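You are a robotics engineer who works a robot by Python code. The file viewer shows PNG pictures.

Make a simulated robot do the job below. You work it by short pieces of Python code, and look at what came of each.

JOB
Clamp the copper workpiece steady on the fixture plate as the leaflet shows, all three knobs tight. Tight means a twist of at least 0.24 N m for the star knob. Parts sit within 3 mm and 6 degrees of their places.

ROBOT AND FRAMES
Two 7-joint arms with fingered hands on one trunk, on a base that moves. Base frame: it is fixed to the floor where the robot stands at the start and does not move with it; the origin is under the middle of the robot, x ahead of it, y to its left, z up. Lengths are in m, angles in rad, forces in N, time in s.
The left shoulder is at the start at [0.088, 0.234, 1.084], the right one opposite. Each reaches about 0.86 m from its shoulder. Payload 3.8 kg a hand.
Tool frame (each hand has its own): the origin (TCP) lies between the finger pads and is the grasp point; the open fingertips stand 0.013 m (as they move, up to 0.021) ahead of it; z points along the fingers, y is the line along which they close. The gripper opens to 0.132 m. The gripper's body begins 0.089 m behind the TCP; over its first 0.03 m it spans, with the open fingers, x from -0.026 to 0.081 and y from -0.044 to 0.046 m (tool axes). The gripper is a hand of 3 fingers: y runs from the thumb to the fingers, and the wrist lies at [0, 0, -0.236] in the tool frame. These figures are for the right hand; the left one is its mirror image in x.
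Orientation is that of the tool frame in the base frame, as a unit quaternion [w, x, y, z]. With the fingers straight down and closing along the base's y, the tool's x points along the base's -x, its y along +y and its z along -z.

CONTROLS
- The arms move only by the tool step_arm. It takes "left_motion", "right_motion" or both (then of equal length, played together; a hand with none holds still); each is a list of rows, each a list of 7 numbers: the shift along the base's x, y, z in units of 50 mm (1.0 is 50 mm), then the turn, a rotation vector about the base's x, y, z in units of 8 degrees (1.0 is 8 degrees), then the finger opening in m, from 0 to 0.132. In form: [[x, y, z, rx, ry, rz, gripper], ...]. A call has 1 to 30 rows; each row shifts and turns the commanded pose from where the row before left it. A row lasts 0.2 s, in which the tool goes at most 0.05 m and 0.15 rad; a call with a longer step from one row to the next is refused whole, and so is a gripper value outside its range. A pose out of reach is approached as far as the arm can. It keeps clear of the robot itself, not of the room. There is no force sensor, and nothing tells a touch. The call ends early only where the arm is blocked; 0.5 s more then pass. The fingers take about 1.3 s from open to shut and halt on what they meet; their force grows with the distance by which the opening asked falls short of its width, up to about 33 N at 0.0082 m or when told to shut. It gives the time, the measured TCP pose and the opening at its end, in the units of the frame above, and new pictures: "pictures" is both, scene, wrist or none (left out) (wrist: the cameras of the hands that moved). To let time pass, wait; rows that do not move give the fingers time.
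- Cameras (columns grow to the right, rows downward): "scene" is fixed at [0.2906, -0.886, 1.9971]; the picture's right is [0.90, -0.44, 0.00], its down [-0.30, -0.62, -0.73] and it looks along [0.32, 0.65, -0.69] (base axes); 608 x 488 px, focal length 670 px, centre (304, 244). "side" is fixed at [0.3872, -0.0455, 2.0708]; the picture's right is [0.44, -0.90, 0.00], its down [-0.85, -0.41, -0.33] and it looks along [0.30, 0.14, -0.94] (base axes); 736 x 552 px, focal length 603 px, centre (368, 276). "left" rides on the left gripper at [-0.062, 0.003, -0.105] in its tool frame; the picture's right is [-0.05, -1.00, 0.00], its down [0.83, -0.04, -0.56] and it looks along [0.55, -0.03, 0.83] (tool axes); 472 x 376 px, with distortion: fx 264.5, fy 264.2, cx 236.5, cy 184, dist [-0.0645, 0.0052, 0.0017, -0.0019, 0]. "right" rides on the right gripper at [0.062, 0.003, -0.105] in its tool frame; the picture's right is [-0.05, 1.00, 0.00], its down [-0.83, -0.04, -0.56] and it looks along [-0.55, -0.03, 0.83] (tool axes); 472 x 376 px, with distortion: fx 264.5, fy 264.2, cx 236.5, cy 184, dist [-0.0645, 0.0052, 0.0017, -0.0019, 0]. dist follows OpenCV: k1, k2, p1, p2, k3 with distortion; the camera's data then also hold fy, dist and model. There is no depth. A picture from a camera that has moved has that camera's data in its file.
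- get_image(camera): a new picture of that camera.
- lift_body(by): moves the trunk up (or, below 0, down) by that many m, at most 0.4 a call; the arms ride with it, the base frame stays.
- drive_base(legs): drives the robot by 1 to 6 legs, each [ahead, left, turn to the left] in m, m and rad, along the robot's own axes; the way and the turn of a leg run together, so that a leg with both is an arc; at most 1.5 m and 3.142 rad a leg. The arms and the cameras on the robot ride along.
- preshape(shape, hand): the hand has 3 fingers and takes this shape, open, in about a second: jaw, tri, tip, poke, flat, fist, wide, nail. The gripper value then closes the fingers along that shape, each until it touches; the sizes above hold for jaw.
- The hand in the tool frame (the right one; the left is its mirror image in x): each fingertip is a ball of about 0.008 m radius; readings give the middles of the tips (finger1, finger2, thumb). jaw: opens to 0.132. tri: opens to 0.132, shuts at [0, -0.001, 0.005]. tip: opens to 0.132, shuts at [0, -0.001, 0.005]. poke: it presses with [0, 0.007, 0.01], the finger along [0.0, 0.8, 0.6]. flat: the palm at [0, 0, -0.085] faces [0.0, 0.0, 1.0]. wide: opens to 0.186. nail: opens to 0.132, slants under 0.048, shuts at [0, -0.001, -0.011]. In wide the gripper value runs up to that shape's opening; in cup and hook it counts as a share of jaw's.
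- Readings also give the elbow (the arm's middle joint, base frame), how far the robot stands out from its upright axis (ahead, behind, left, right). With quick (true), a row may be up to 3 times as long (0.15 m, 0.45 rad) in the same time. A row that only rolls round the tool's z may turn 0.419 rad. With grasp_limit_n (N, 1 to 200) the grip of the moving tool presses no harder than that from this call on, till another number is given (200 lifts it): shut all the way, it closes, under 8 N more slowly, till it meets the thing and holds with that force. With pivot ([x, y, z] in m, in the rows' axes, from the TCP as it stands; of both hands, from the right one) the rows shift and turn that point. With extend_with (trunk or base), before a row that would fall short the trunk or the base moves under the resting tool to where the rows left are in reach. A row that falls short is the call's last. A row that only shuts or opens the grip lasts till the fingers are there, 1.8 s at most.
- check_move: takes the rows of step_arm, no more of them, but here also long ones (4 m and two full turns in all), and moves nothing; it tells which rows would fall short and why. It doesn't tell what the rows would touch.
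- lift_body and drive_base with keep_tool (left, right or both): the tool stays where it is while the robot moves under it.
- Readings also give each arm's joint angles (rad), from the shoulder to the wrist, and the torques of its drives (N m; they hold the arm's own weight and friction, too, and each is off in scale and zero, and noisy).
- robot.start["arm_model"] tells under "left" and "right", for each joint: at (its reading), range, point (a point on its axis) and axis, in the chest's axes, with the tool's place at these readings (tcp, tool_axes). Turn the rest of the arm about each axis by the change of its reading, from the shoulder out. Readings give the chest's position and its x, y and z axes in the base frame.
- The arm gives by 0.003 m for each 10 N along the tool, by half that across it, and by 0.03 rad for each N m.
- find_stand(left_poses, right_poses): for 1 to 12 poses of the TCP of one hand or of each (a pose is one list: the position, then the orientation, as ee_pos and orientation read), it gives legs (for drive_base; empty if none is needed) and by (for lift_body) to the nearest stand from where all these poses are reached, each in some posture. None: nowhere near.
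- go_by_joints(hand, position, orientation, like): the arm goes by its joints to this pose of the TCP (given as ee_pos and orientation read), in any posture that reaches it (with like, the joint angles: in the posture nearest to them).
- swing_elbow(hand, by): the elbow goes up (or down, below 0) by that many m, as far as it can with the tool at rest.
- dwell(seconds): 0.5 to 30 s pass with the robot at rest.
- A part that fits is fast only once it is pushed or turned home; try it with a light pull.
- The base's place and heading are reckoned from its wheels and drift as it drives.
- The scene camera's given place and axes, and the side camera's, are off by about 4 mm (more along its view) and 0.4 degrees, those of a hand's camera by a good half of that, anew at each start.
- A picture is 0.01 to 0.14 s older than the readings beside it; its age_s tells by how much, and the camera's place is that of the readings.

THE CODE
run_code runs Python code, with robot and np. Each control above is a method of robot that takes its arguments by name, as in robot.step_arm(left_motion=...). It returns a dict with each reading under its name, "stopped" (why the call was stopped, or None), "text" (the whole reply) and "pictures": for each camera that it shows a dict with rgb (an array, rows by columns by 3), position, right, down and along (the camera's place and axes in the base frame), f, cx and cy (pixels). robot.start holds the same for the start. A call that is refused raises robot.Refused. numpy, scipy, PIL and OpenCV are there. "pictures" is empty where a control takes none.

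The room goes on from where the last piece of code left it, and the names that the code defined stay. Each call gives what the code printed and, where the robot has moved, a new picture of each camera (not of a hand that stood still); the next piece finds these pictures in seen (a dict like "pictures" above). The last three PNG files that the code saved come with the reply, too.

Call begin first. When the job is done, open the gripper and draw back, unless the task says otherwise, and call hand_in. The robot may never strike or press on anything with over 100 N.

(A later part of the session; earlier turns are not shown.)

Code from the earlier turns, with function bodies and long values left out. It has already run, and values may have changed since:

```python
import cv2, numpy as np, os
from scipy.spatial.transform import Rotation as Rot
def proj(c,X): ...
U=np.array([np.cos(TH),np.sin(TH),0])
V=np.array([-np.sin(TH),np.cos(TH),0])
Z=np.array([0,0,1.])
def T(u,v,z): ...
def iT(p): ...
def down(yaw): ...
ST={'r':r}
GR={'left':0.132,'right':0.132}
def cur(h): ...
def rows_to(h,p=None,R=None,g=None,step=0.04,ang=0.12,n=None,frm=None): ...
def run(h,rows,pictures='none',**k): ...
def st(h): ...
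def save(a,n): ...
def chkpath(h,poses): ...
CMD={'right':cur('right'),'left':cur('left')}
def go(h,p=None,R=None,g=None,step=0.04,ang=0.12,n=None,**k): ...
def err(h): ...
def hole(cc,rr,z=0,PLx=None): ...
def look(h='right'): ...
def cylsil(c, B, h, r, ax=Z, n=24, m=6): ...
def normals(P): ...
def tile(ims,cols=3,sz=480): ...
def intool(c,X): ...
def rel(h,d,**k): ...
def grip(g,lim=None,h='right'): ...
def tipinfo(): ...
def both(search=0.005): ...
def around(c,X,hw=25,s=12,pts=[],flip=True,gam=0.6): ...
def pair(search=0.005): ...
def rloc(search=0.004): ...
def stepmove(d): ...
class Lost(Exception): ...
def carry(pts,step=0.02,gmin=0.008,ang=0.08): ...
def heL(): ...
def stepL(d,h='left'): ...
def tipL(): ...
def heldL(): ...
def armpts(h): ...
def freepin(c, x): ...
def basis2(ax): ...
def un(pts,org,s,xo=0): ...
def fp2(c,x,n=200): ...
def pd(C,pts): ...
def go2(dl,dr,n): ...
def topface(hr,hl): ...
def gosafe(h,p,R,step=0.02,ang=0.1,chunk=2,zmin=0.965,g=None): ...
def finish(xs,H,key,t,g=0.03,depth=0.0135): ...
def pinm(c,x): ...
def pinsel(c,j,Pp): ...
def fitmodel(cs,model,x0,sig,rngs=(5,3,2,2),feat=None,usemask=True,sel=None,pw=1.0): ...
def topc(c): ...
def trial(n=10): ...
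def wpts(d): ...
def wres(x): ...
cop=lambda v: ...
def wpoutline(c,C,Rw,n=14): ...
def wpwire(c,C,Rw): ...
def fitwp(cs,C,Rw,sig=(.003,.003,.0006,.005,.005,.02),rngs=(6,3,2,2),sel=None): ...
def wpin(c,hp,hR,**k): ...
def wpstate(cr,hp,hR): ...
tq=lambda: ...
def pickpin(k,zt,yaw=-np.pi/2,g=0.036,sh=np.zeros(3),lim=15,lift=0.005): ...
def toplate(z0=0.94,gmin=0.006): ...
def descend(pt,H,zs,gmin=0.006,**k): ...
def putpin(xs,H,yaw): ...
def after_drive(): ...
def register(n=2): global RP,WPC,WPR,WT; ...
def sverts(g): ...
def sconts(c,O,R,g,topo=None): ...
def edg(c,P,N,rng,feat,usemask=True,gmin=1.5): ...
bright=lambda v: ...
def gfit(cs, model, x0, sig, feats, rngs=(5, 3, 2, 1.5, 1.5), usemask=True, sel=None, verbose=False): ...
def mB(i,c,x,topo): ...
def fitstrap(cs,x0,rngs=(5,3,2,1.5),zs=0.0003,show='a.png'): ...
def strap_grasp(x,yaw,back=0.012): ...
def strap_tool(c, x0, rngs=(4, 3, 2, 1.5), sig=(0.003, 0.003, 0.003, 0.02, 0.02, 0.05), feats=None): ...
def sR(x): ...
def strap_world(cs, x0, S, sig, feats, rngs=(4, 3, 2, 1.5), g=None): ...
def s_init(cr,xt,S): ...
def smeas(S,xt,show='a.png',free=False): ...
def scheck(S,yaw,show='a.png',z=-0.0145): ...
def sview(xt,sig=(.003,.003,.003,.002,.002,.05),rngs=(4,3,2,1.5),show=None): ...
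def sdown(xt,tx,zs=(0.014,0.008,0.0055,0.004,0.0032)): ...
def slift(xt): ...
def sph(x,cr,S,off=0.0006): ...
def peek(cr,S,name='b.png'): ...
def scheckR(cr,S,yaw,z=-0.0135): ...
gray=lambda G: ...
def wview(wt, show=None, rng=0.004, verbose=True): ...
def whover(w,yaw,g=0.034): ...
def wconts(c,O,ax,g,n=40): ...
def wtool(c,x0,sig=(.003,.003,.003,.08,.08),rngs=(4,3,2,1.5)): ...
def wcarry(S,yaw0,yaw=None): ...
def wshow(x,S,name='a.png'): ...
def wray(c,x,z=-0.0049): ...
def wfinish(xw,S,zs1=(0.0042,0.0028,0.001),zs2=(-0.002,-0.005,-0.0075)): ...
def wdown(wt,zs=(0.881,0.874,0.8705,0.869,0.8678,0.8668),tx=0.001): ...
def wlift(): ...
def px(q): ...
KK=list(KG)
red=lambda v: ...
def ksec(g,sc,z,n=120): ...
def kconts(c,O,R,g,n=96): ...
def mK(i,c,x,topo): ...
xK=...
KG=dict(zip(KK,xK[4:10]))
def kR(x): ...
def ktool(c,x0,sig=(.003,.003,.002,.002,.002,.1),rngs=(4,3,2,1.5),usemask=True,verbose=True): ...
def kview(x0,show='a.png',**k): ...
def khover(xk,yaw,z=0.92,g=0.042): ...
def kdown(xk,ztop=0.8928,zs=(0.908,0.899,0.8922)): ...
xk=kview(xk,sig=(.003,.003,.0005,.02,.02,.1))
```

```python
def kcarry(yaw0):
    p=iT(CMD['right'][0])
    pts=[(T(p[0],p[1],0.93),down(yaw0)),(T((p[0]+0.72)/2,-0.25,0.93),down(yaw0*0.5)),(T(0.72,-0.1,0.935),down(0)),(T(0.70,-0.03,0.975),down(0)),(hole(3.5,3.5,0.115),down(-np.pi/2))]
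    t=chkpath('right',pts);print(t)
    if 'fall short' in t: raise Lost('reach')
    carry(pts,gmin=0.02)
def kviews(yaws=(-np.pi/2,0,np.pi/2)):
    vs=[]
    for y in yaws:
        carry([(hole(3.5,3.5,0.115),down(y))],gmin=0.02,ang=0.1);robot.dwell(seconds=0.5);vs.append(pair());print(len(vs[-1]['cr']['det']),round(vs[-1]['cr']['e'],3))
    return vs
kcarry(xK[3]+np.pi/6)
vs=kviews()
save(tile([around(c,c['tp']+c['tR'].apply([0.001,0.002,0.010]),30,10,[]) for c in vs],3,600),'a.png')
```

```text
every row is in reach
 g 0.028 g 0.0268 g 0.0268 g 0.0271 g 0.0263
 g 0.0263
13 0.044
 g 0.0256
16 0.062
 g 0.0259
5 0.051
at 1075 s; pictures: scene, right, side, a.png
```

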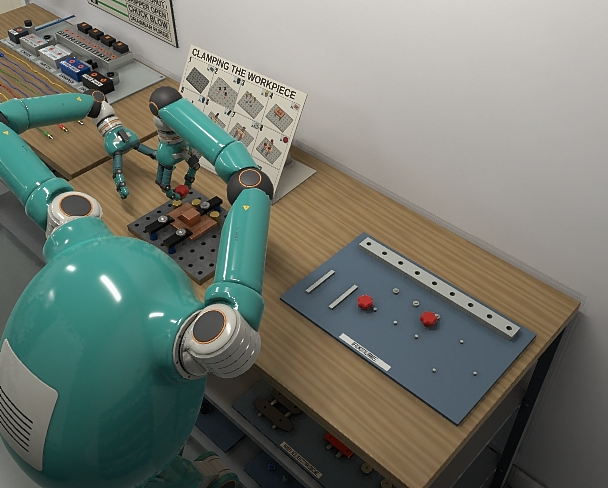

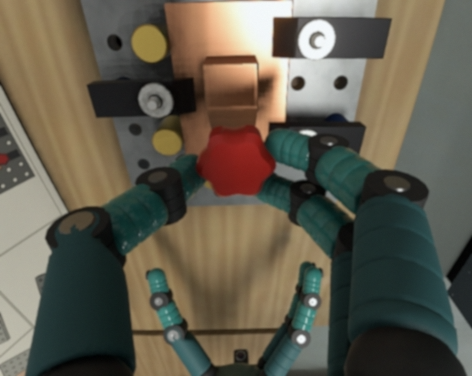

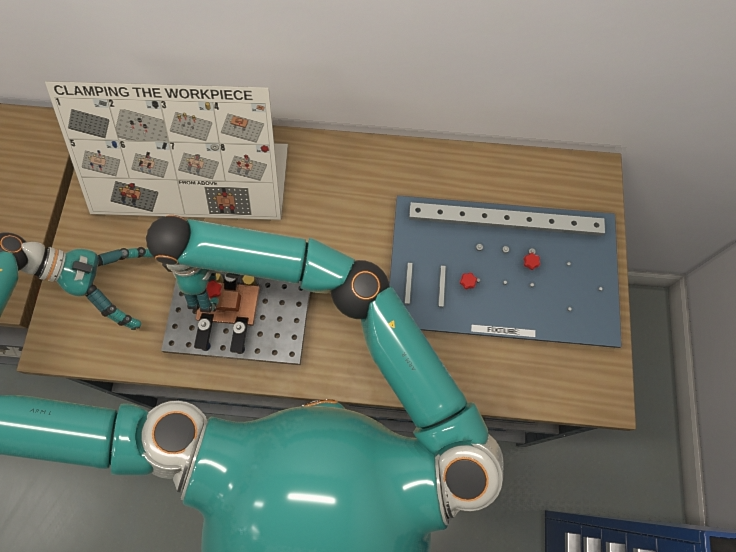

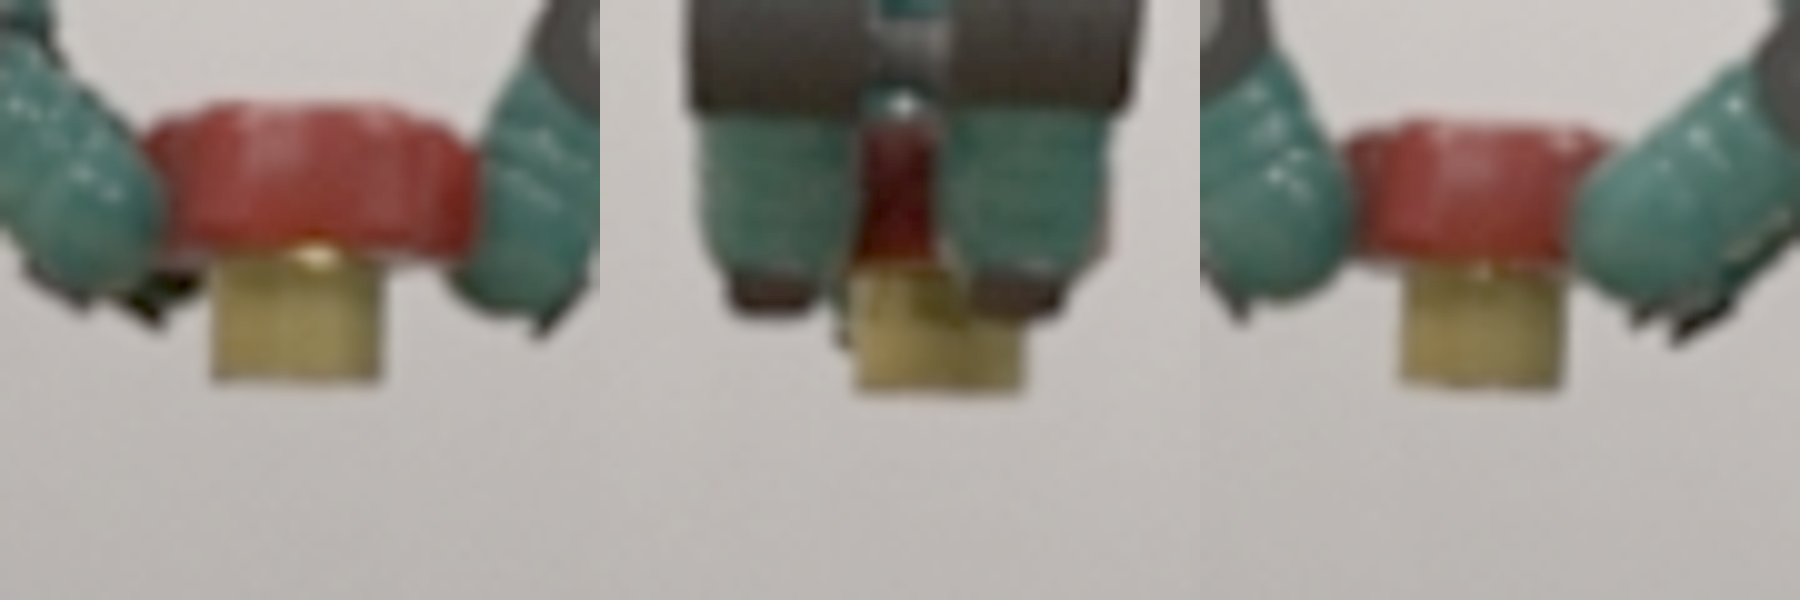

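```python
HUB=dict(r=0.008,H=0.026,h=0.0115)
def kfit(vs,x0,free=False,show='a.png'):
    # x: hub bottom centre (tool), tilt rotvec x,y, phase, hub r, H
    cs=list(vs)+[v['cr'] for v in vs];nl=len(vs)
    def m(i,c,x,topo):
        R=c['tR']*kR(x);B=c['tp']+c['tR'].apply(x[:3]);ax=R.apply([0,0,1.])
        if i<nl:
            P=cylsil(c,B,HUB['h'],x[6],ax,n=14,m=10);return [(P,normals(P))],None
        return kconts(c,B+x[7]*ax,R,KG)[:1],None
    def sel(i,c,j,P):
        if i>=nl: return np.ones(len(P),bool)
        return P[:,1]<P[:,1].max()-4.0
    sg=[.003,.003,.003,.05,.05,.15]+([.001,.002] if free else [.0002,.0001])
    x,e,n=gfit(cs,m,x0,sg,lambda i,j:(lambda v:-v[...,2]) if i<nl else red,rngs=(4,3,2,1.5,1.5),sel=sel,verbose=True)
    print('hub',(x[:3]*1e3).round(2),np.degrees(x[3:6]).round(2),(x[6:]*1e3).round(2),round(e,2),n)
    if show: save(tile([around(c,c['tp']+c['tR'].apply([0.001,0.002,0.010 if i<nl else 0]),30 if i<nl else 60,8 if i<nl else 4,m(i,c,x,None)[0][0][0]) for i,c in enumerate(cs)],nl,480),show)
    return x
xh=kfit(vs,[0.001,0.002,0.021,0,0,np.pi/2,0.008,0.025],free=True)
for v in vs: ktool(v['cr'],xk,sig=(.003,.003,.0005,.02,.02,.1))
```

```text
[(30, 0.01), (16, -0.09), (29, 0.07), (57, -0.01), (54, 0.1), (59, 0.02)]
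hub [ 3.3   1.   19.04] [ 1.56  4.87 90.54] [ 8.6  21.08] 0.39 245
knob [ 3.4  1.4 -2.1] [ 0.3 -2.1 90.1] 0.18 57 g 0.0259 z 0.9925
knob [ 2.9  1.6 -1.9] [ 0.4 -2.2 89.3] 0.35 60 g 0.0259 z 0.9925
knob [ 3.2  1.5 -2.4] [ 0.4 -0.7 90.8] 0.18 63 g 0.0259 z 0.9925
at 1075 s; pictures: a.png
```

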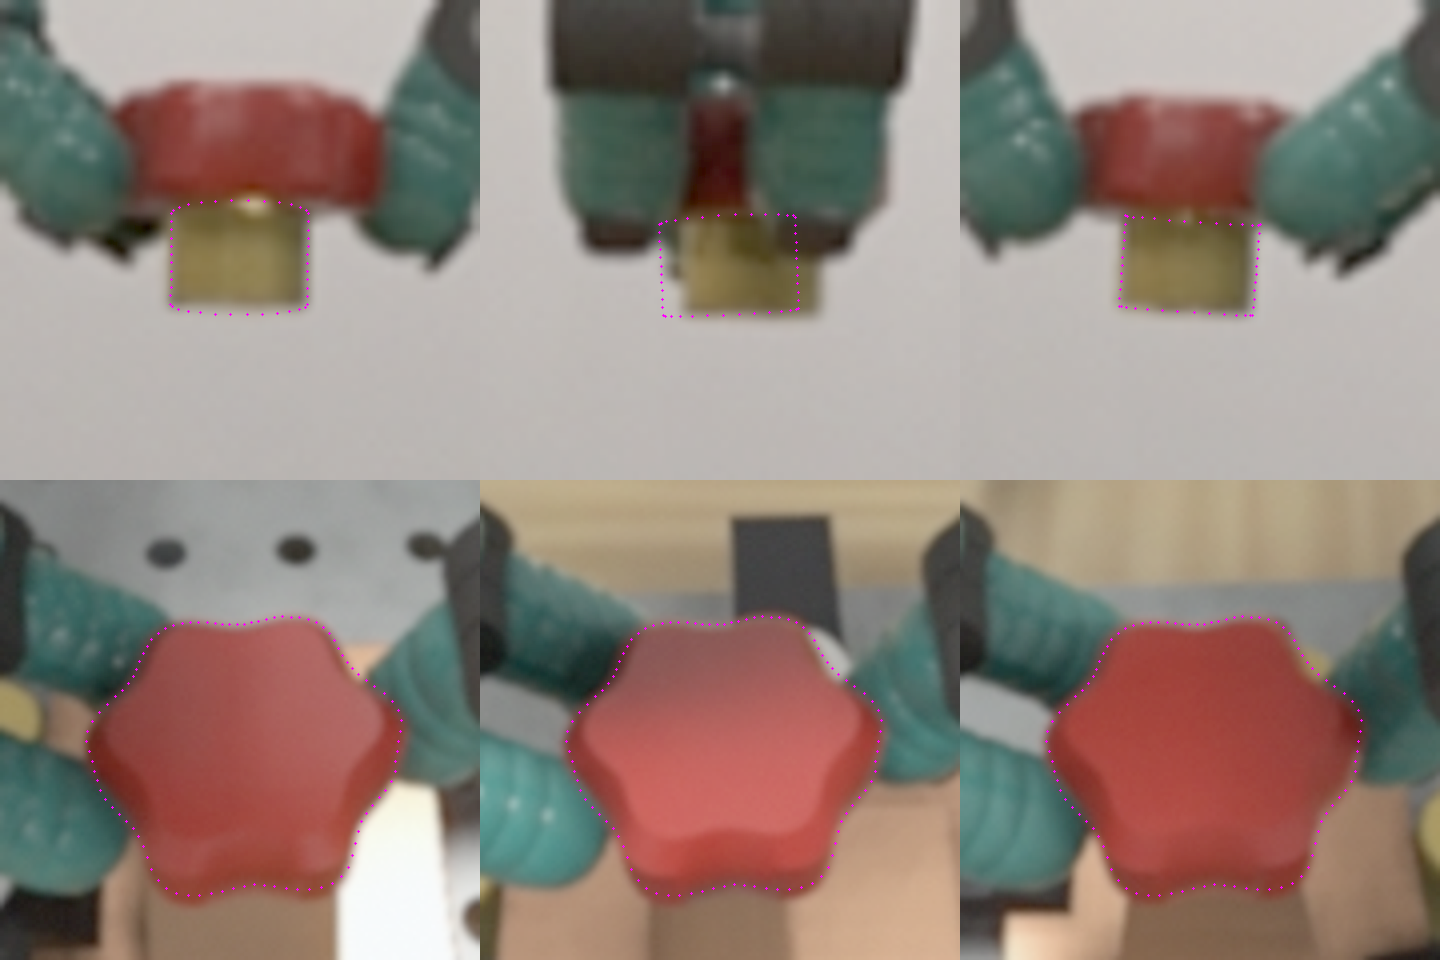

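```python
def kfit(vs,x0,free=False,show='a.png'):
    cs=list(vs)+[v['cr'] for v in vs];nl=len(vs)
    def m(i,c,x,topo):
        R=c['tR']*kR(x);B=c['tp']+c['tR'].apply(x[:3]);ax=R.apply([0,0,1.]);g=dict(KG)
        if len(x)>8: g.update(r0=x[8],a=x[9],h1=x[10],h2=x[11])
        if i<nl:
            P=cylsil(c,B,HUB['h'],x[6],ax,n=14,m=10)
            O=B+x[7]*ax;Q=proj(c,O+R.apply(ksec(g,g['s'],0,240)));m0=proj(c,O)[0]
            xs_=m0[0]+np.linspace(-7,7,12);up=proj(c,O+0.01*ax)[0]-m0;up/=np.linalg.norm(up);rt=np.array([up[1],-up[0]])
            a=(Q-m0)@rt;b=(Q-m0)@up;k=b>np.polyval(np.polyfit(a,b,1),a);o=np.argsort(a[k]);aa=np.linspace(-7,7,12)
            Pt=m0+aa[:,None]*rt+np.interp(aa,a[k][o],b[k][o])[:,None]*up
            return [(P,normals(P)),(Pt,np.tile(up,(12,1)))],None
        return kconts(c,B+x[7]*ax,R,g)[:1],None
    def sel(i,c,j,P):
        if i>=nl or j==1: return np.ones(len(P),bool)
        return P[:,1]<P[:,1].max()-4.0
    sg=[.003,.003,.003,.05,.05,.15]+([.001,.002,.001,.0005,.001,.002] if free else [.0002,.0001])
    x,e,n=gfit(cs,m,x0,sg,lambda i,j:((lambda v:-v[...,2]) if j==0 else red) if i<nl else red,rngs=(4,3,2,1.5,1.5),sel=sel,verbose=True)
    print('hub',(x[:3]*1e3).round(2),np.degrees(x[3:6]).round(2),(x[6:]*1e3).round(2),round(e,2),n)
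    if show: save(tile([around(c,c['tp']+c['tR'].apply([0.003,0.002,0.008 if i<nl else -0.003]),30 if i<nl else 60,8 if i<nl else 4,np.vstack([P for P,N in m(i,c,x,None)[0]])) for i,c in enumerate(cs)],nl,480),show)
    return x
xh=kfit(vs,[0.006,0.0012,0.019,0,0,np.pi/2,0.0083,0.025,0.0165,0.0014,0.003,0.0135],free=True)
```

```text
[(29, -0.02), (12, 0.08), (25, -0.14), (4, -0.09), (27, 0.36), (12, -0.05), (70, -0.02), (63, -0.04), (68, 0.05)]
hub [ 5.74  1.14 19.08] [ 1.78 -0.71 90.78] [ 8.72 25.37 15.89  1.5   1.65 11.82] 0.25 310
at 1075 s; pictures: a.png
```

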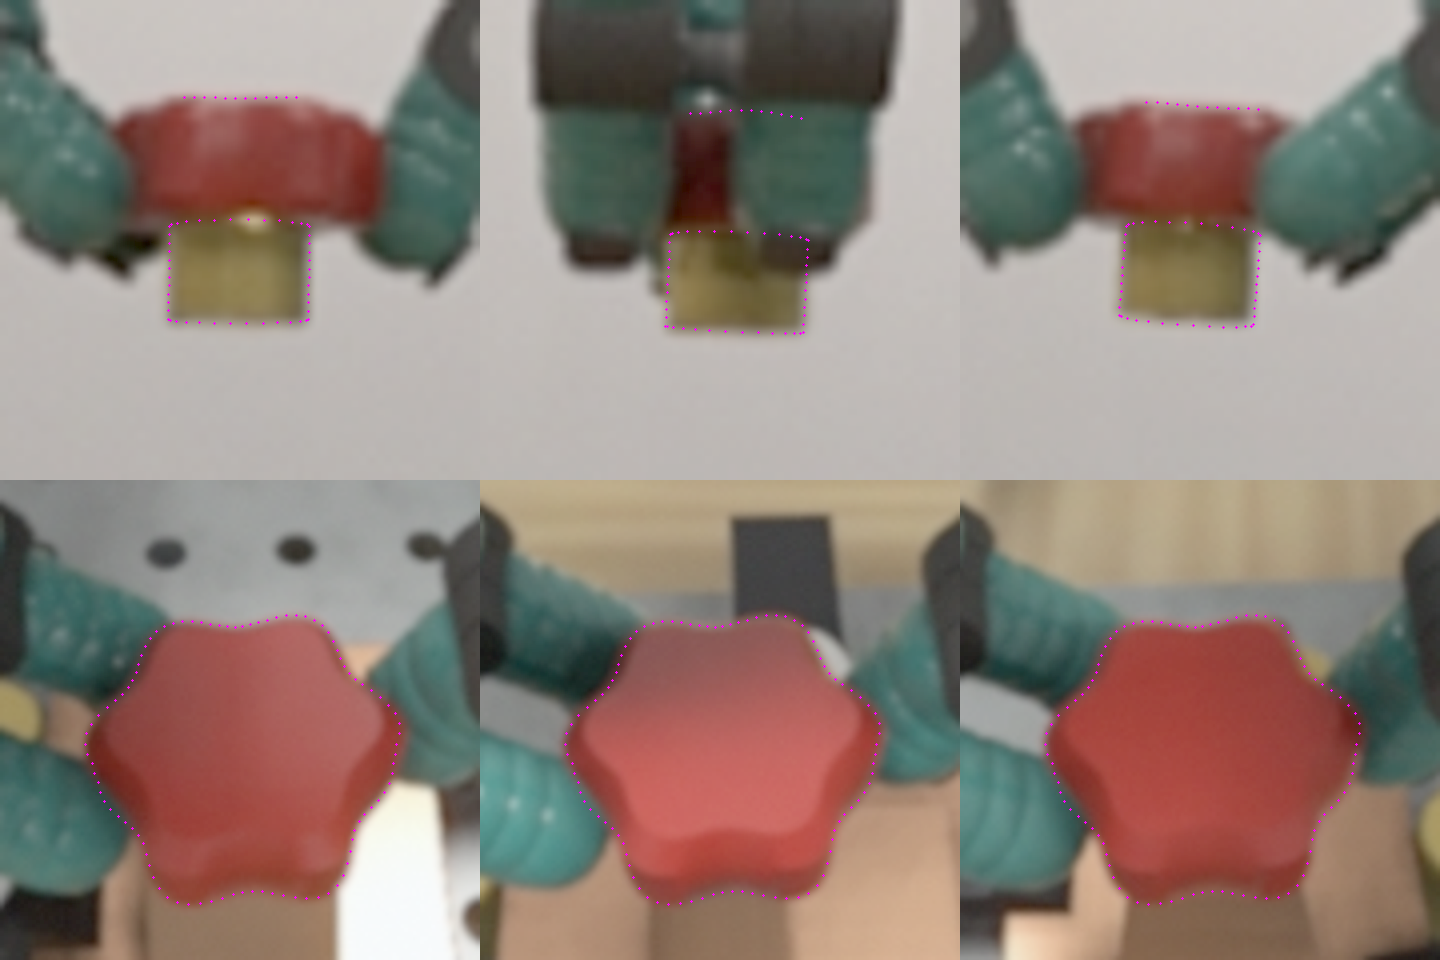

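```python
KG.update(r0=xh[8],a=xh[9],h1=xh[10],h2=xh[11]);HUB.update(r=xh[6],H=xh[7])
def ktop(xh): return np.r_[xh[:3]+kR(xh).apply([0,0,HUB['H']]),xh[3:6]]
def kRot(xh,yaw):
    ax=kR(xh).apply([0,0,1.]);return down(yaw)*Rot.from_rotvec(np.cross(ax,[0,0,-1.]))
def kchk(c,xh):
    t=ktop(xh);x,P=ktool(c,t,sig=(.003,.003,.00005,.002,.002,.1),rngs=(4,2,1.5),verbose=False);return np.r_[(x[:2]-t[:2])*1e3,np.degrees(x[5]-t[5])].round(1)
print([kchk(v['cr'],xh) for v in vs])
S=hole(4,2,0.048);Y0=2.55
R0=kRot(xh,Y0)
pts=[(S+0.04*Z-R0.apply(xh[:3]),R0),(S+0.012*Z-R0.apply(xh[:3]),R0)]
print(chkpath('right',pts+[(S-0.005*Z-kRot(xh,y).apply(xh[:3]),kRot(xh,y)) for y in (Y0,1.2,0,-1.5,-2.9)]))
carry(pts,gmin=0.02,ang=0.1);robot.dwell(seconds=0.5);st('right')
def kshow(xh,S,name='a.png'):
    cr,cl=both();B=cr['tp']+cr['tR'].apply(xh[:3]);ax=(cr['tR']*kR(xh)).apply([0,0,1.])
    print(len(cr['det']),round(cr['e'],3),'hub',(iT(B-S)*1e3).round(2),'tilt',np.degrees(iT(ax)[:2]).round(2),'grip shift',kchk(cr,xh))
    save(np.hstack([around(cr,B+0.025*ax,60,6,kconts(cr,B+HUB['H']*ax,cr['tR']*kR(xh),KG)[0][0],gam=0.7),around(cl,B,30,12,np.vstack([cylsil(cl,B,HUB['h'],HUB['r'],ax),cylsil(cl,S-0.0075*Z,0.0075,0.004)]))]),name)
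    return cr,cl
cr,cl=kshow(xh,S)
```

```text
[array([ 0.2, -0.1,  0.2]), array([-0.3,  0. , -0.8]), array([-0. , -0. ,  0.4])]
every row is in reach
 g 0.0263 g 0.0263
right uvz [0.7245 0.131  0.9561] rot [ -0.24   2.07 146.56] g 0.0263 q [2.334, -0.04, -1.136, 0.852, 1.635, -1.768, -2.728]
17 0.063 hub [-0.4  -2.4  11.35] tilt [-0.15 -0.38] grip shift [0.2 0.1 0.6]
at 1079 s; pictures: scene, right, side, a.png
```

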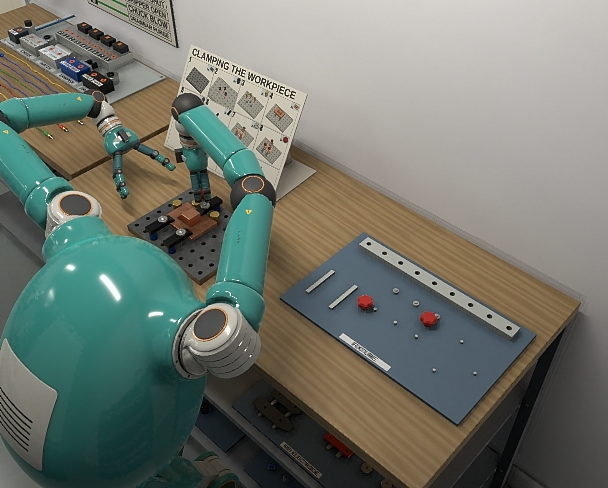

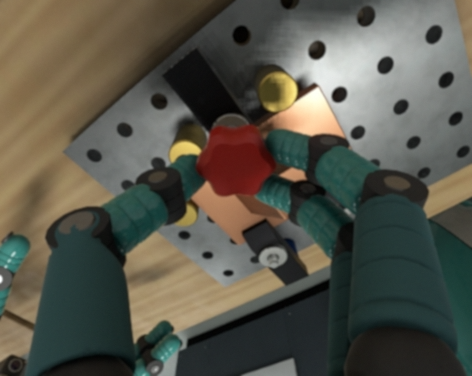

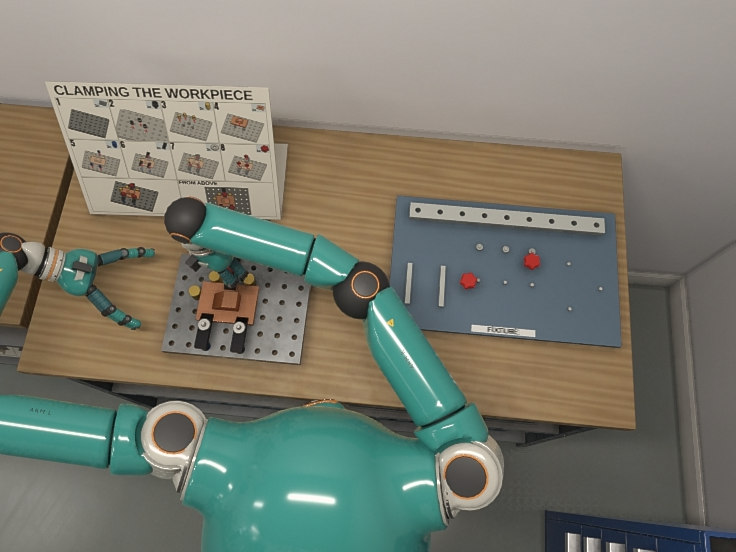

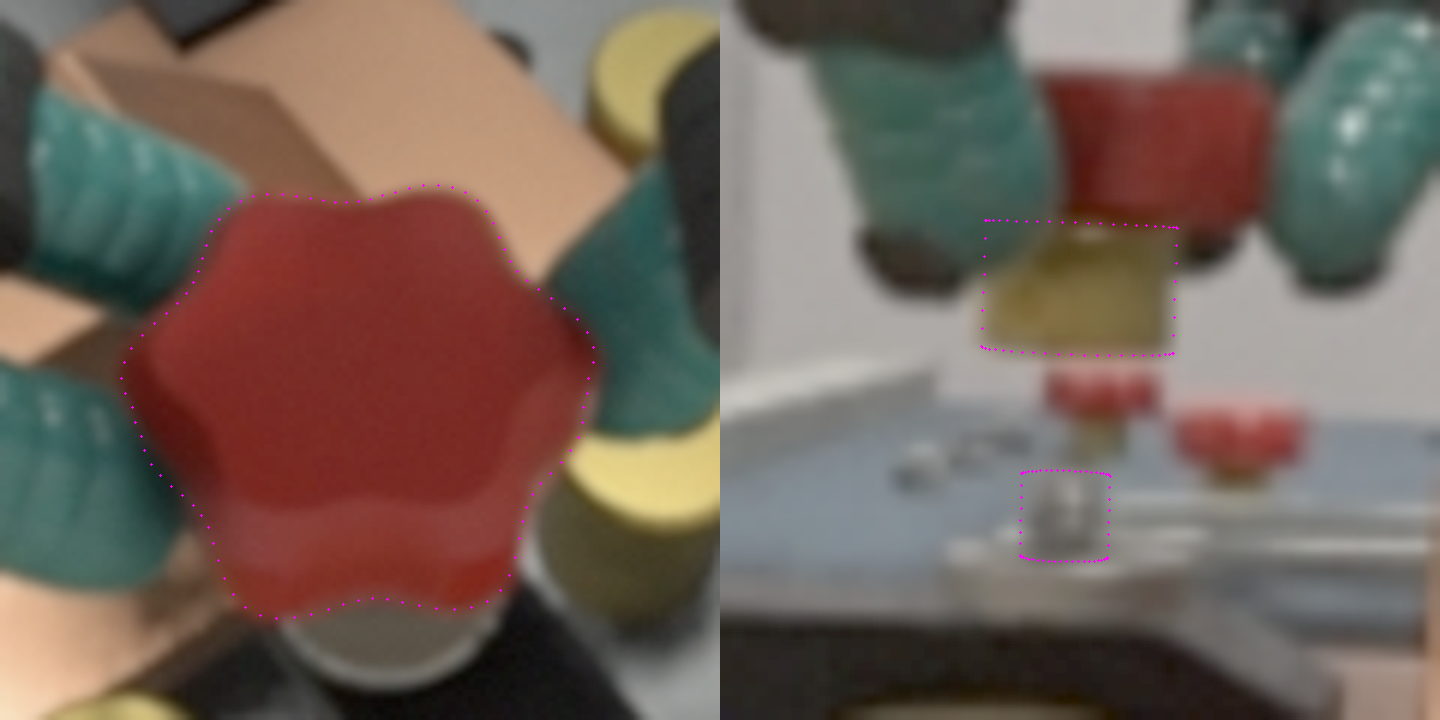

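```python
cr,e=descend(xh[:3],S,[0.008,0.0055,0.0035,0.002,0.0007],gain=0.9,gmin=0.02,dz=0.0002)
def kpush(xh,S,n,dz=0.001):
    for i in range(n):
        stepmove(-dz*Z);cr=rloc();e=iT(cr['tp']+cr['tR'].apply(xh[:3])-S)*1e3
        print(e.round(2),len(cr['det']),kchk(cr,xh),round(CMD['right'][0][2],4),tq())
kpush(xh,S,4)
cr,cl=kshow(xh,S)
```

```text
z8.0 [-0.07  0.22  7.55] 14 0.051
 z5.5 [-0.01  0.21  5.9 ] 14 0.043
 z3.5 [-0.68 -0.03  2.97] 15 0.06
 z2.0 [-0.61 -0.29  1.76] 15 0.066
 z0.7 [-0.03  0.16  1.16] 14 0.059
[-0.1   0.09  0.09] 14 [0.3 0.2 2.2] 0.9456 [21.98  9.95  5.37 -3.05  0.16  0.1  -0.02]
[-0.06  0.13 -1.03] 14 [0.2 0.4 0.5] 0.9446 [21.82  9.44  5.26 -2.81  0.12  0.03 -0.02]
[ 0.1   0.09 -2.29] 15 [0.4 0.2 1.7] 0.9436 [21.26 11.77  4.95 -3.12 -0.11 -0.24  0.01]
[ 0.11  0.15 -2.53] 13 [0.3 0.3 1.4] 0.9426 [21.35  8.84  4.31 -3.36  0.03 -0.16  0.01]
13 0.06 hub [ 0.1   0.16 -2.52] tilt [-0.15 -0.46] grip shift [0.3 0.3 1.2]
at 1086 s; pictures: scene, right, side, a.png
```

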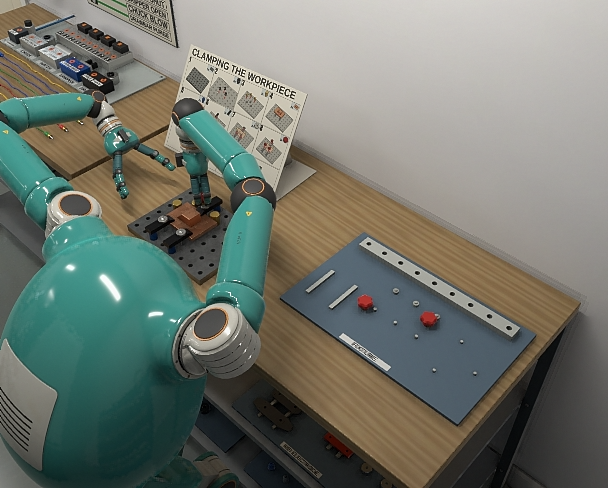

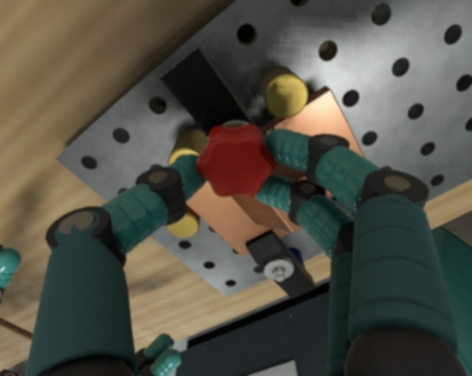

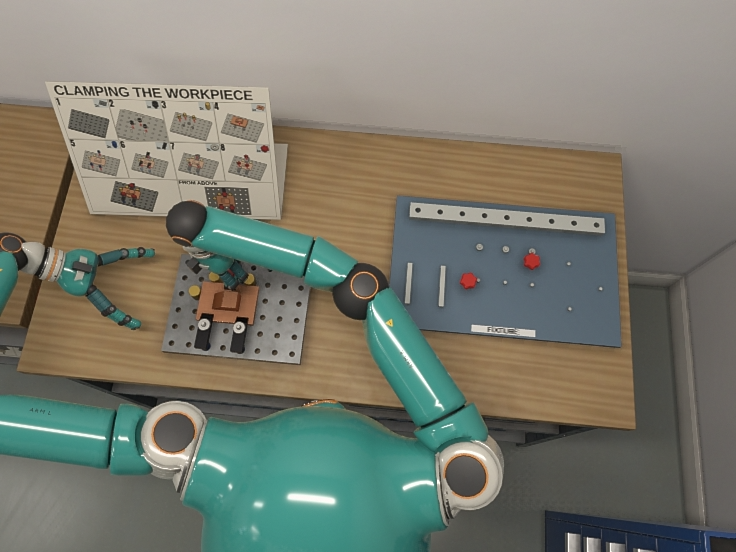

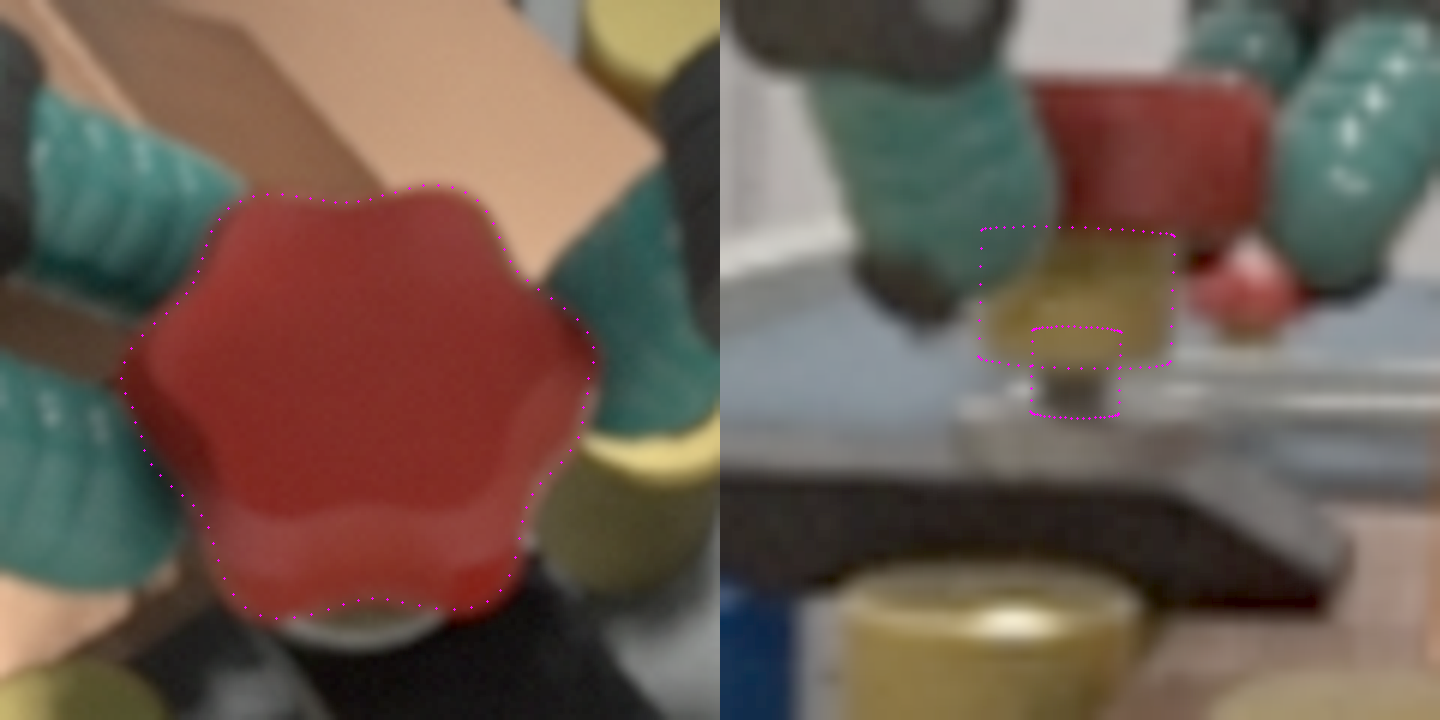

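```python
KS_={}
def kturn(dang,dz,pt,ang=0.1,hold=2):
    p0,R0=CMD['right'];B=p0+R0.apply(pt);n=max(1,int(np.ceil(abs(dang)/ang)));rows=[];frm=(p0,R0)
    for i in range(1,n+1):
        R=Rot.from_euler('z',dang*i/n)*R0;p=B+dz*i/n*Z-R.apply(pt)
        rows+=rows_to('right',p,R,n=1,frm=frm);frm=(p,R)
    r=run('right',rows+[[0,0,0,0,0,0,GR['right']]]*hold);CMD['right']=frm
    if r['stopped']: CMD['right']=cur('right')
    return r
def yawof(R): 
    x=R.apply([-1,0,0]);return np.arctan2(x@V,x@U)
def wrap(a): return (a+np.pi)%(2*np.pi)-np.pi
def klog(xh,S,chk=True):
    try:
        cr=rloc();e=iT(cr['tp']+cr['tR'].apply(xh[:3])-S)*1e3;nd=len(cr['det']);dy=np.degrees(wrap(yawof(cr['tR'])-yawof(CMD['right'][1])))
    except Exception as ex:
        cr=look('right');e=np.full(3,np.nan);nd=0;dy=np.nan
    q=ST['r']['right_joint angles'];ec=iT(CMD['right'][0]+CMD['right'][1].apply(xh[:3])-S)*1e3
    sh=kchk(cr,xh) if chk else None
    print('q7 %.2f'%q[6],'hub',e.round(2),nd,'cmd z %.2f'%ec[2],'err',err('right')[0],'lag %.2f/%.2f'%(dy,err('right')[1][2]),'shift',sh,'g',ST['r']['right_gripper_width'],'tq',tq()[[0,2,4,5,6]])
    return e,sh,cr
for i in range(4):
    kturn(-0.7,-0.00125*0.7/6.283,xh[:3]);e,sh,cr=klog(xh,S)
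    if abs(tq()[6])>0.2 or np.abs(sh[:2]).max()>1.5: break
cr,cl=kshow(xh,S)
```

```text
q7 -2.06 hub [ 0.49  0.05 -2.73] 7 cmd z -1.99 err [-0.9 -2.7 -0.8] lag 0.59/0.62 shift [ 0.2  0.6 -0.4] g 0.0264 tq [20.41  4.13 -0.21 -0.42 -0.05]
q7 -1.36 hub [ 0.46 -0.25 -3.  ] 6 cmd z -2.13 err [-1.3 -2.4 -0.5] lag 0.55/0.68 shift [-0.   0.3  0. ] g 0.0265 tq [20.91  4.63 -0.04 -0.26 -0.01]
q7 -0.64 hub [ 0.83 -0.8  -3.19] 6 cmd z -2.26 err [-1.5 -2.8  1.1] lag 0.73/0.69 shift [-0.2  1.1 -0.5] g 0.0272 tq [22.15  5.15 -0.08  0.05 -0.03]
q7 0.10 hub [ 0.29 -0.91 -3.31] 9 cmd z -2.40 err [-2.  -2.9  0.7] lag 0.64/0.75 shift [0.1 0.8 0.3] g 0.0267 tq [22.01  5.54 -0.13  0.42 -0.02]
9 0.045 hub [ 0.29 -0.91 -3.31] tilt [-0.06  0.25] grip shift [0.1 0.8 0.4]
at 1094 s; pictures: scene, right, side, a.png
```

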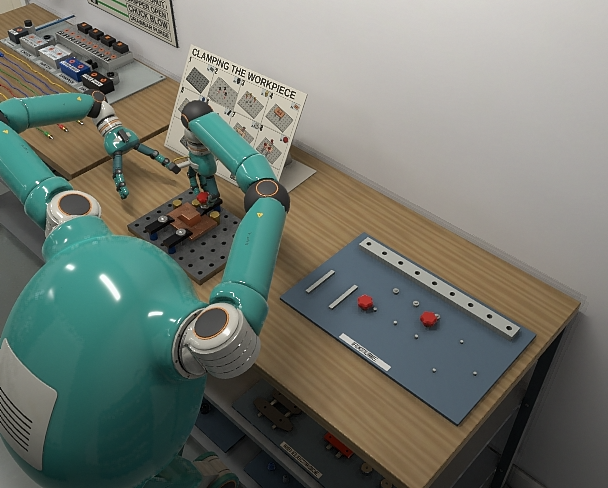

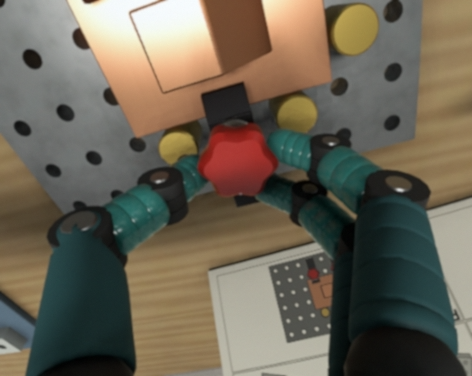

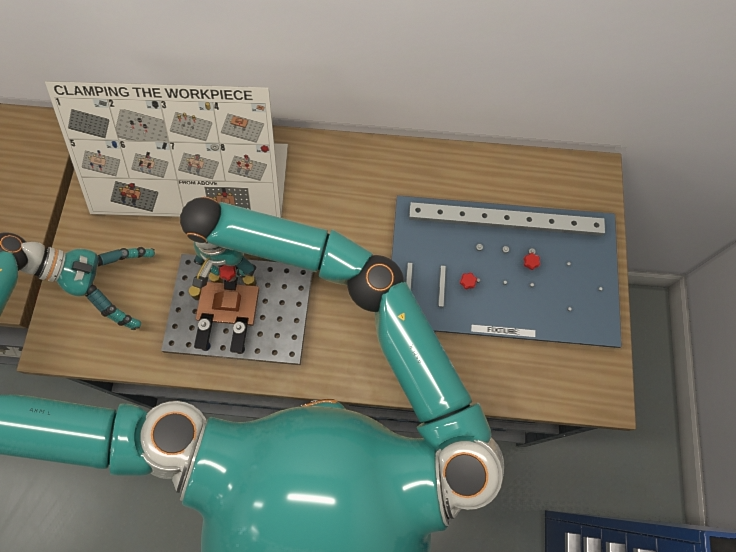

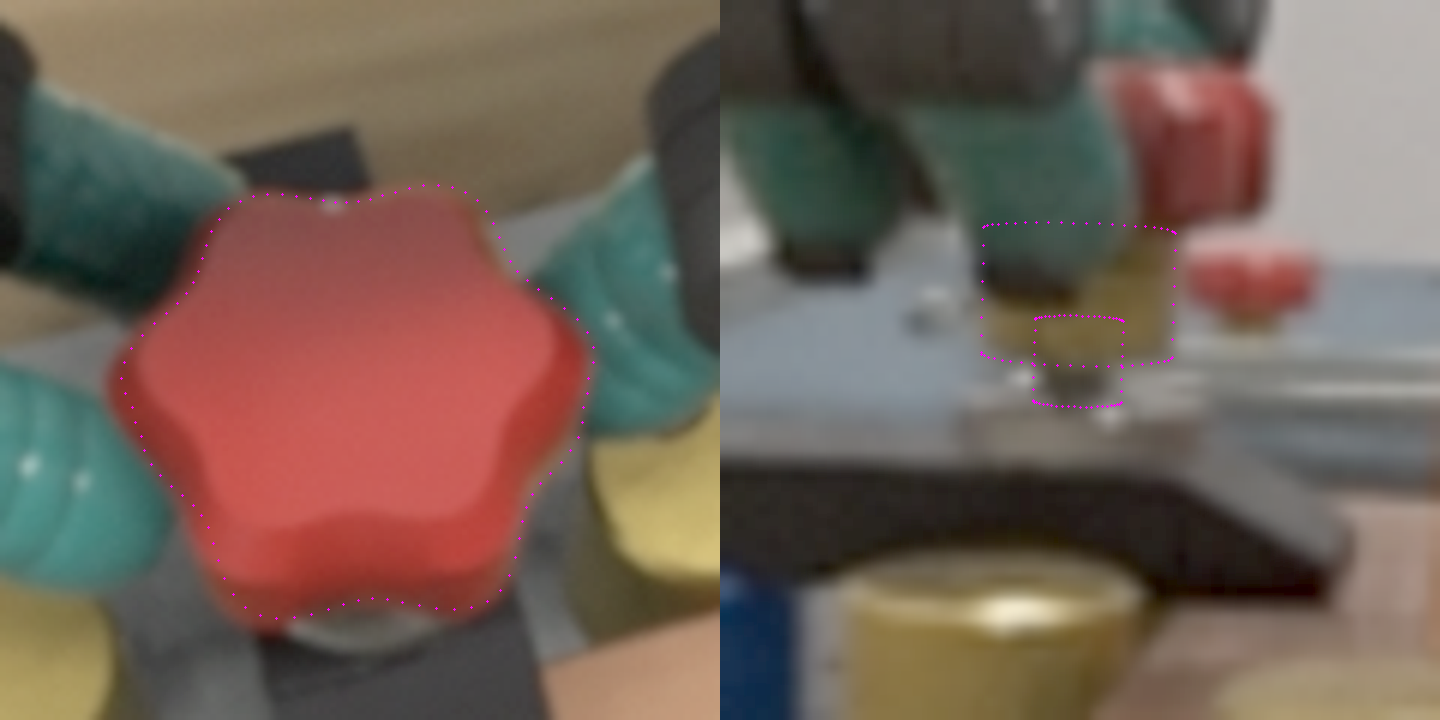

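```python
for i in range(4):
    kturn(-0.66,-0.0025*0.66/6.283,xh[:3]);e,sh,cr=klog(xh,S)
    if abs(tq()[6])>0.2 or np.abs(sh[:2]).max()>2: break
cr,cl=kshow(xh,S)
```

```text
q7 0.79 hub [-0.33 -0.97 -3.29] 10 cmd z -2.67 err [-2.5 -2.1 -0.4] lag 0.50/0.59 shift [0.5 1.3 0.4] g 0.0262 tq [22.1   5.5  -0.02  0.21 -0.01]
q7 1.46 hub [-0.68 -0.74 -3.26] 9 cmd z -2.93 err [-1.4 -2.   0.6] lag 0.68/0.64 shift [1.2 0.9 0.2] g 0.0256 tq [22.5   5.67 -0.01 -0.31 -0.04]
q7 2.12 hub [-0.89 -0.17 -3.44] 15 cmd z -3.19 err [-1.9 -2.3  1.3] lag 0.59/0.59 shift [ 1.2  0.3 -0.5] g 0.0256 tq [21.57  5.17 -0.22 -0.33  0.  ]
q7 2.75 hub [-0.79  0.33 -3.56] 16 cmd z -3.45 err [-2.  -1.6  0.4] lag 0.54/0.56 shift [ 1.   0.2 -0. ] g 0.0257 tq [21.74  4.61 -0.41 -0.4   0.06]
15 0.067 hub [-0.79  0.36 -3.57] tilt [ 0.24 -0.2 ] grip shift [ 1.1  0.2 -0.7]
at 1101 s; pictures: scene, right, side, a.png
```

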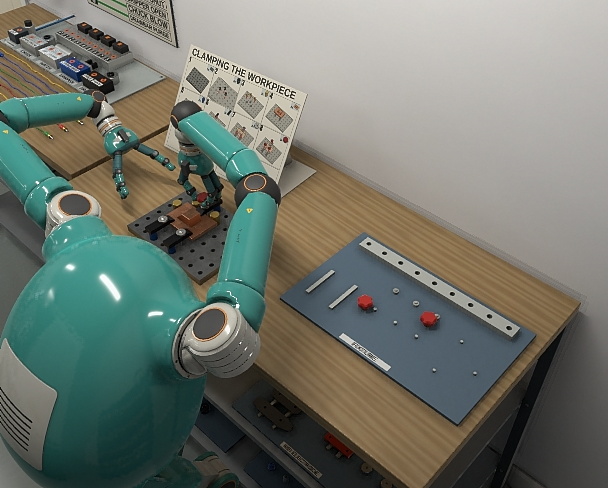

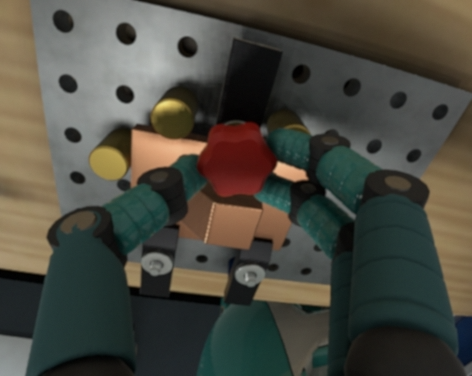

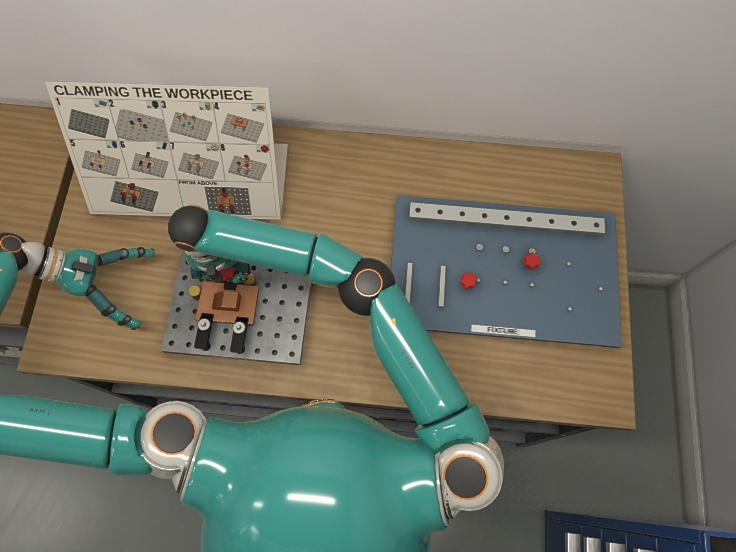

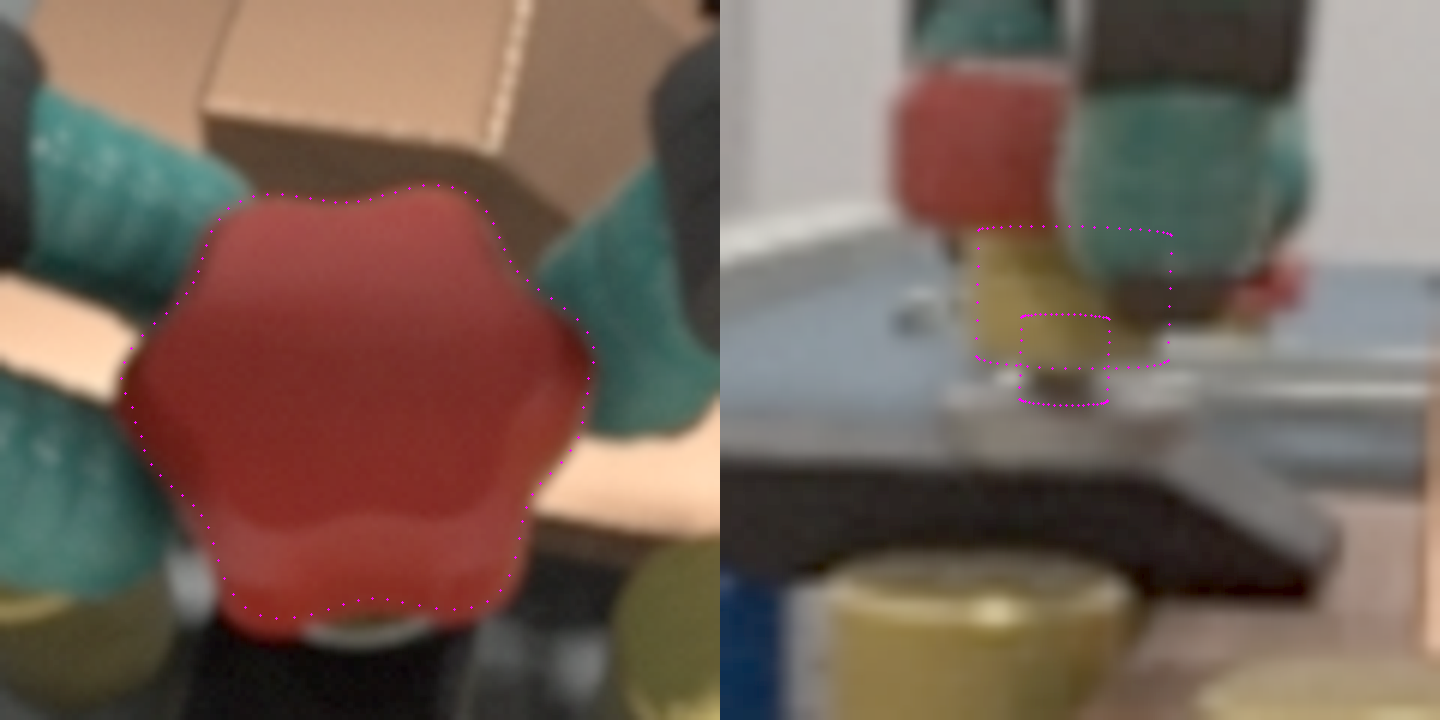

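```python
stepmove(0.003*Z);klog(xh,S)
stepmove(-0.0019*Z);klog(xh,S);
```

```text
q7 2.75 hub [-0.79  0.28 -3.04] 16 cmd z -0.45 err [-1.6 -2.1 -1.3] lag 0.55/0.56 shift [ 1.3  0.5 -1. ] g 0.0256 tq [25.11  6.07 -0.47 -0.5   0.02]
q7 2.75 hub [-0.8   0.33 -3.22] 15 cmd z -2.35 err [-1.6 -2.1  0.4] lag 0.54/0.56 shift [ 1.2  0.4 -1.1] g 0.0256 tq [24.26  5.9  -0.4  -0.47  0.06]
at 1103 s; pictures: scene, side
```

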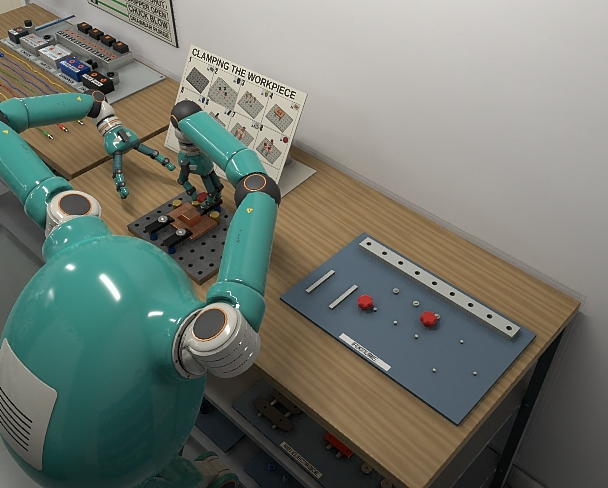

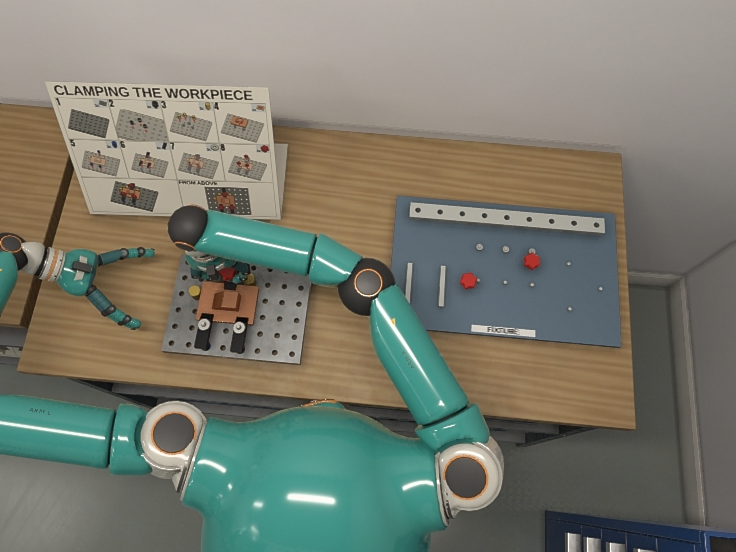

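```python
PT=np.array([0.0004,0.0,-0.0025])   # knob top centre in the tool for screwing
def kphase(cr,S,zt,ph0=None,show=None):
    # knob on the stud: fit phase (and small offsets); returns tool-frame phase and world offsets
    t=intool(cr,S+zt*Z);ax=cr['tR'].inv().apply(Z);best=None
    tl=np.cross([0,0,-1.],ax)
    for p0 in ([ph0] if ph0 is not None else np.radians([0,15,30,45])):
        def m(i,c,x,topo): return kconts(c,c['tp']+c['tR'].apply(x[:3]),c['tR']*kR(x),KG)[:1],None
        x,e,n=gfit([cr],m,np.r_[t,tl[0],tl[1],p0],(.001,.001,.00005,.001,.001,.2),[red],rngs=(4,3,2,1.5))
        if best is None or e<best[1]: best=(x,e,n)
    x,e,n=best
    if show: save(around(cr,S+zt*Z,70,6,m(0,cr,x,None)[0][0][0],gam=0.7),show)
    return x[5],(x[:2]-t[:2])*1e3,e
def w60(a): return (a+np.pi/6)%(np.pi/3)-np.pi/6
def regrip(S,zt,q7=-2.75,lim=16,g=0.046,first=False,show=None):
    grip(g);stepmove(0.008*Z)
    if first:
        y=yawof(CMD['right'][1]);off=CMD['right'][0]-rloc()['tp'];go('right',S+(zt+0.008)*Z-down(y).apply(PT)+off,down(y),step=0.004)
    kturn(ST['r']['right_joint angles'][6]-q7,0,PT,ang=0.145,hold=3)
    cr=rloc();ph,d,e=kphase(cr,S,zt,show=show)
    # tool z points down: phase grows when the tool turns to the left
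    dy=-w60(ph)
    if dy>0.12: dy-=np.pi/3
    kturn(dy,0,PT,ang=0.145,hold=1)
    cr,ee=descend(PT,S,[zt+0.004,zt+0.0015,zt],gain=0.9,gmin=0,dz=0.0002,verbose=False)
    ph2,d,e=kphase(cr,S,zt,ph0=0.0,show=show)
    grip(0.0,lim)
    print('regrip phase %.1f -> %.1f'%(np.degrees(w60(ph)),np.degrees(ph2)),'off',d.round(2),round(e,2),'pos',ee.round(2),len(cr['det']),'g',ST['r']['right_gripper_width'],'q7',ST['r']['right_joint angles'][6])
zt=-0.0035+0.0253
regrip(S,zt,first=True,show='b.png')
xg=np.r_[PT+[0,0,HUB['H']],0,0,0]
e,sh,cr=klog(xg,S);cr,cl=kshow(xg,S)
```

```text
regrip phase -16.0 -> 0.7 off [ 0.45 -0.17] 0.36 pos [ 0.04  0.08 22.06] 9 g 0.0298 q7 -1.981
q7 -1.98 hub [ 0.41  0.29 -3.44] 8 cmd z -4.16 err [-1.  -2.8  1.2] lag 0.91/0.92 shift [ 0.6  0.3 -0.4] g 0.0298 tq [22.09  5.54  0.21  0.02 -0.03]
8 0.066 hub [ 0.41  0.3  -3.44] tilt [-0.24 -0.26] grip shift [ 0.7  0.3 -0.3]
at 1120 s; pictures: scene, right, side, b.png, a.png
```

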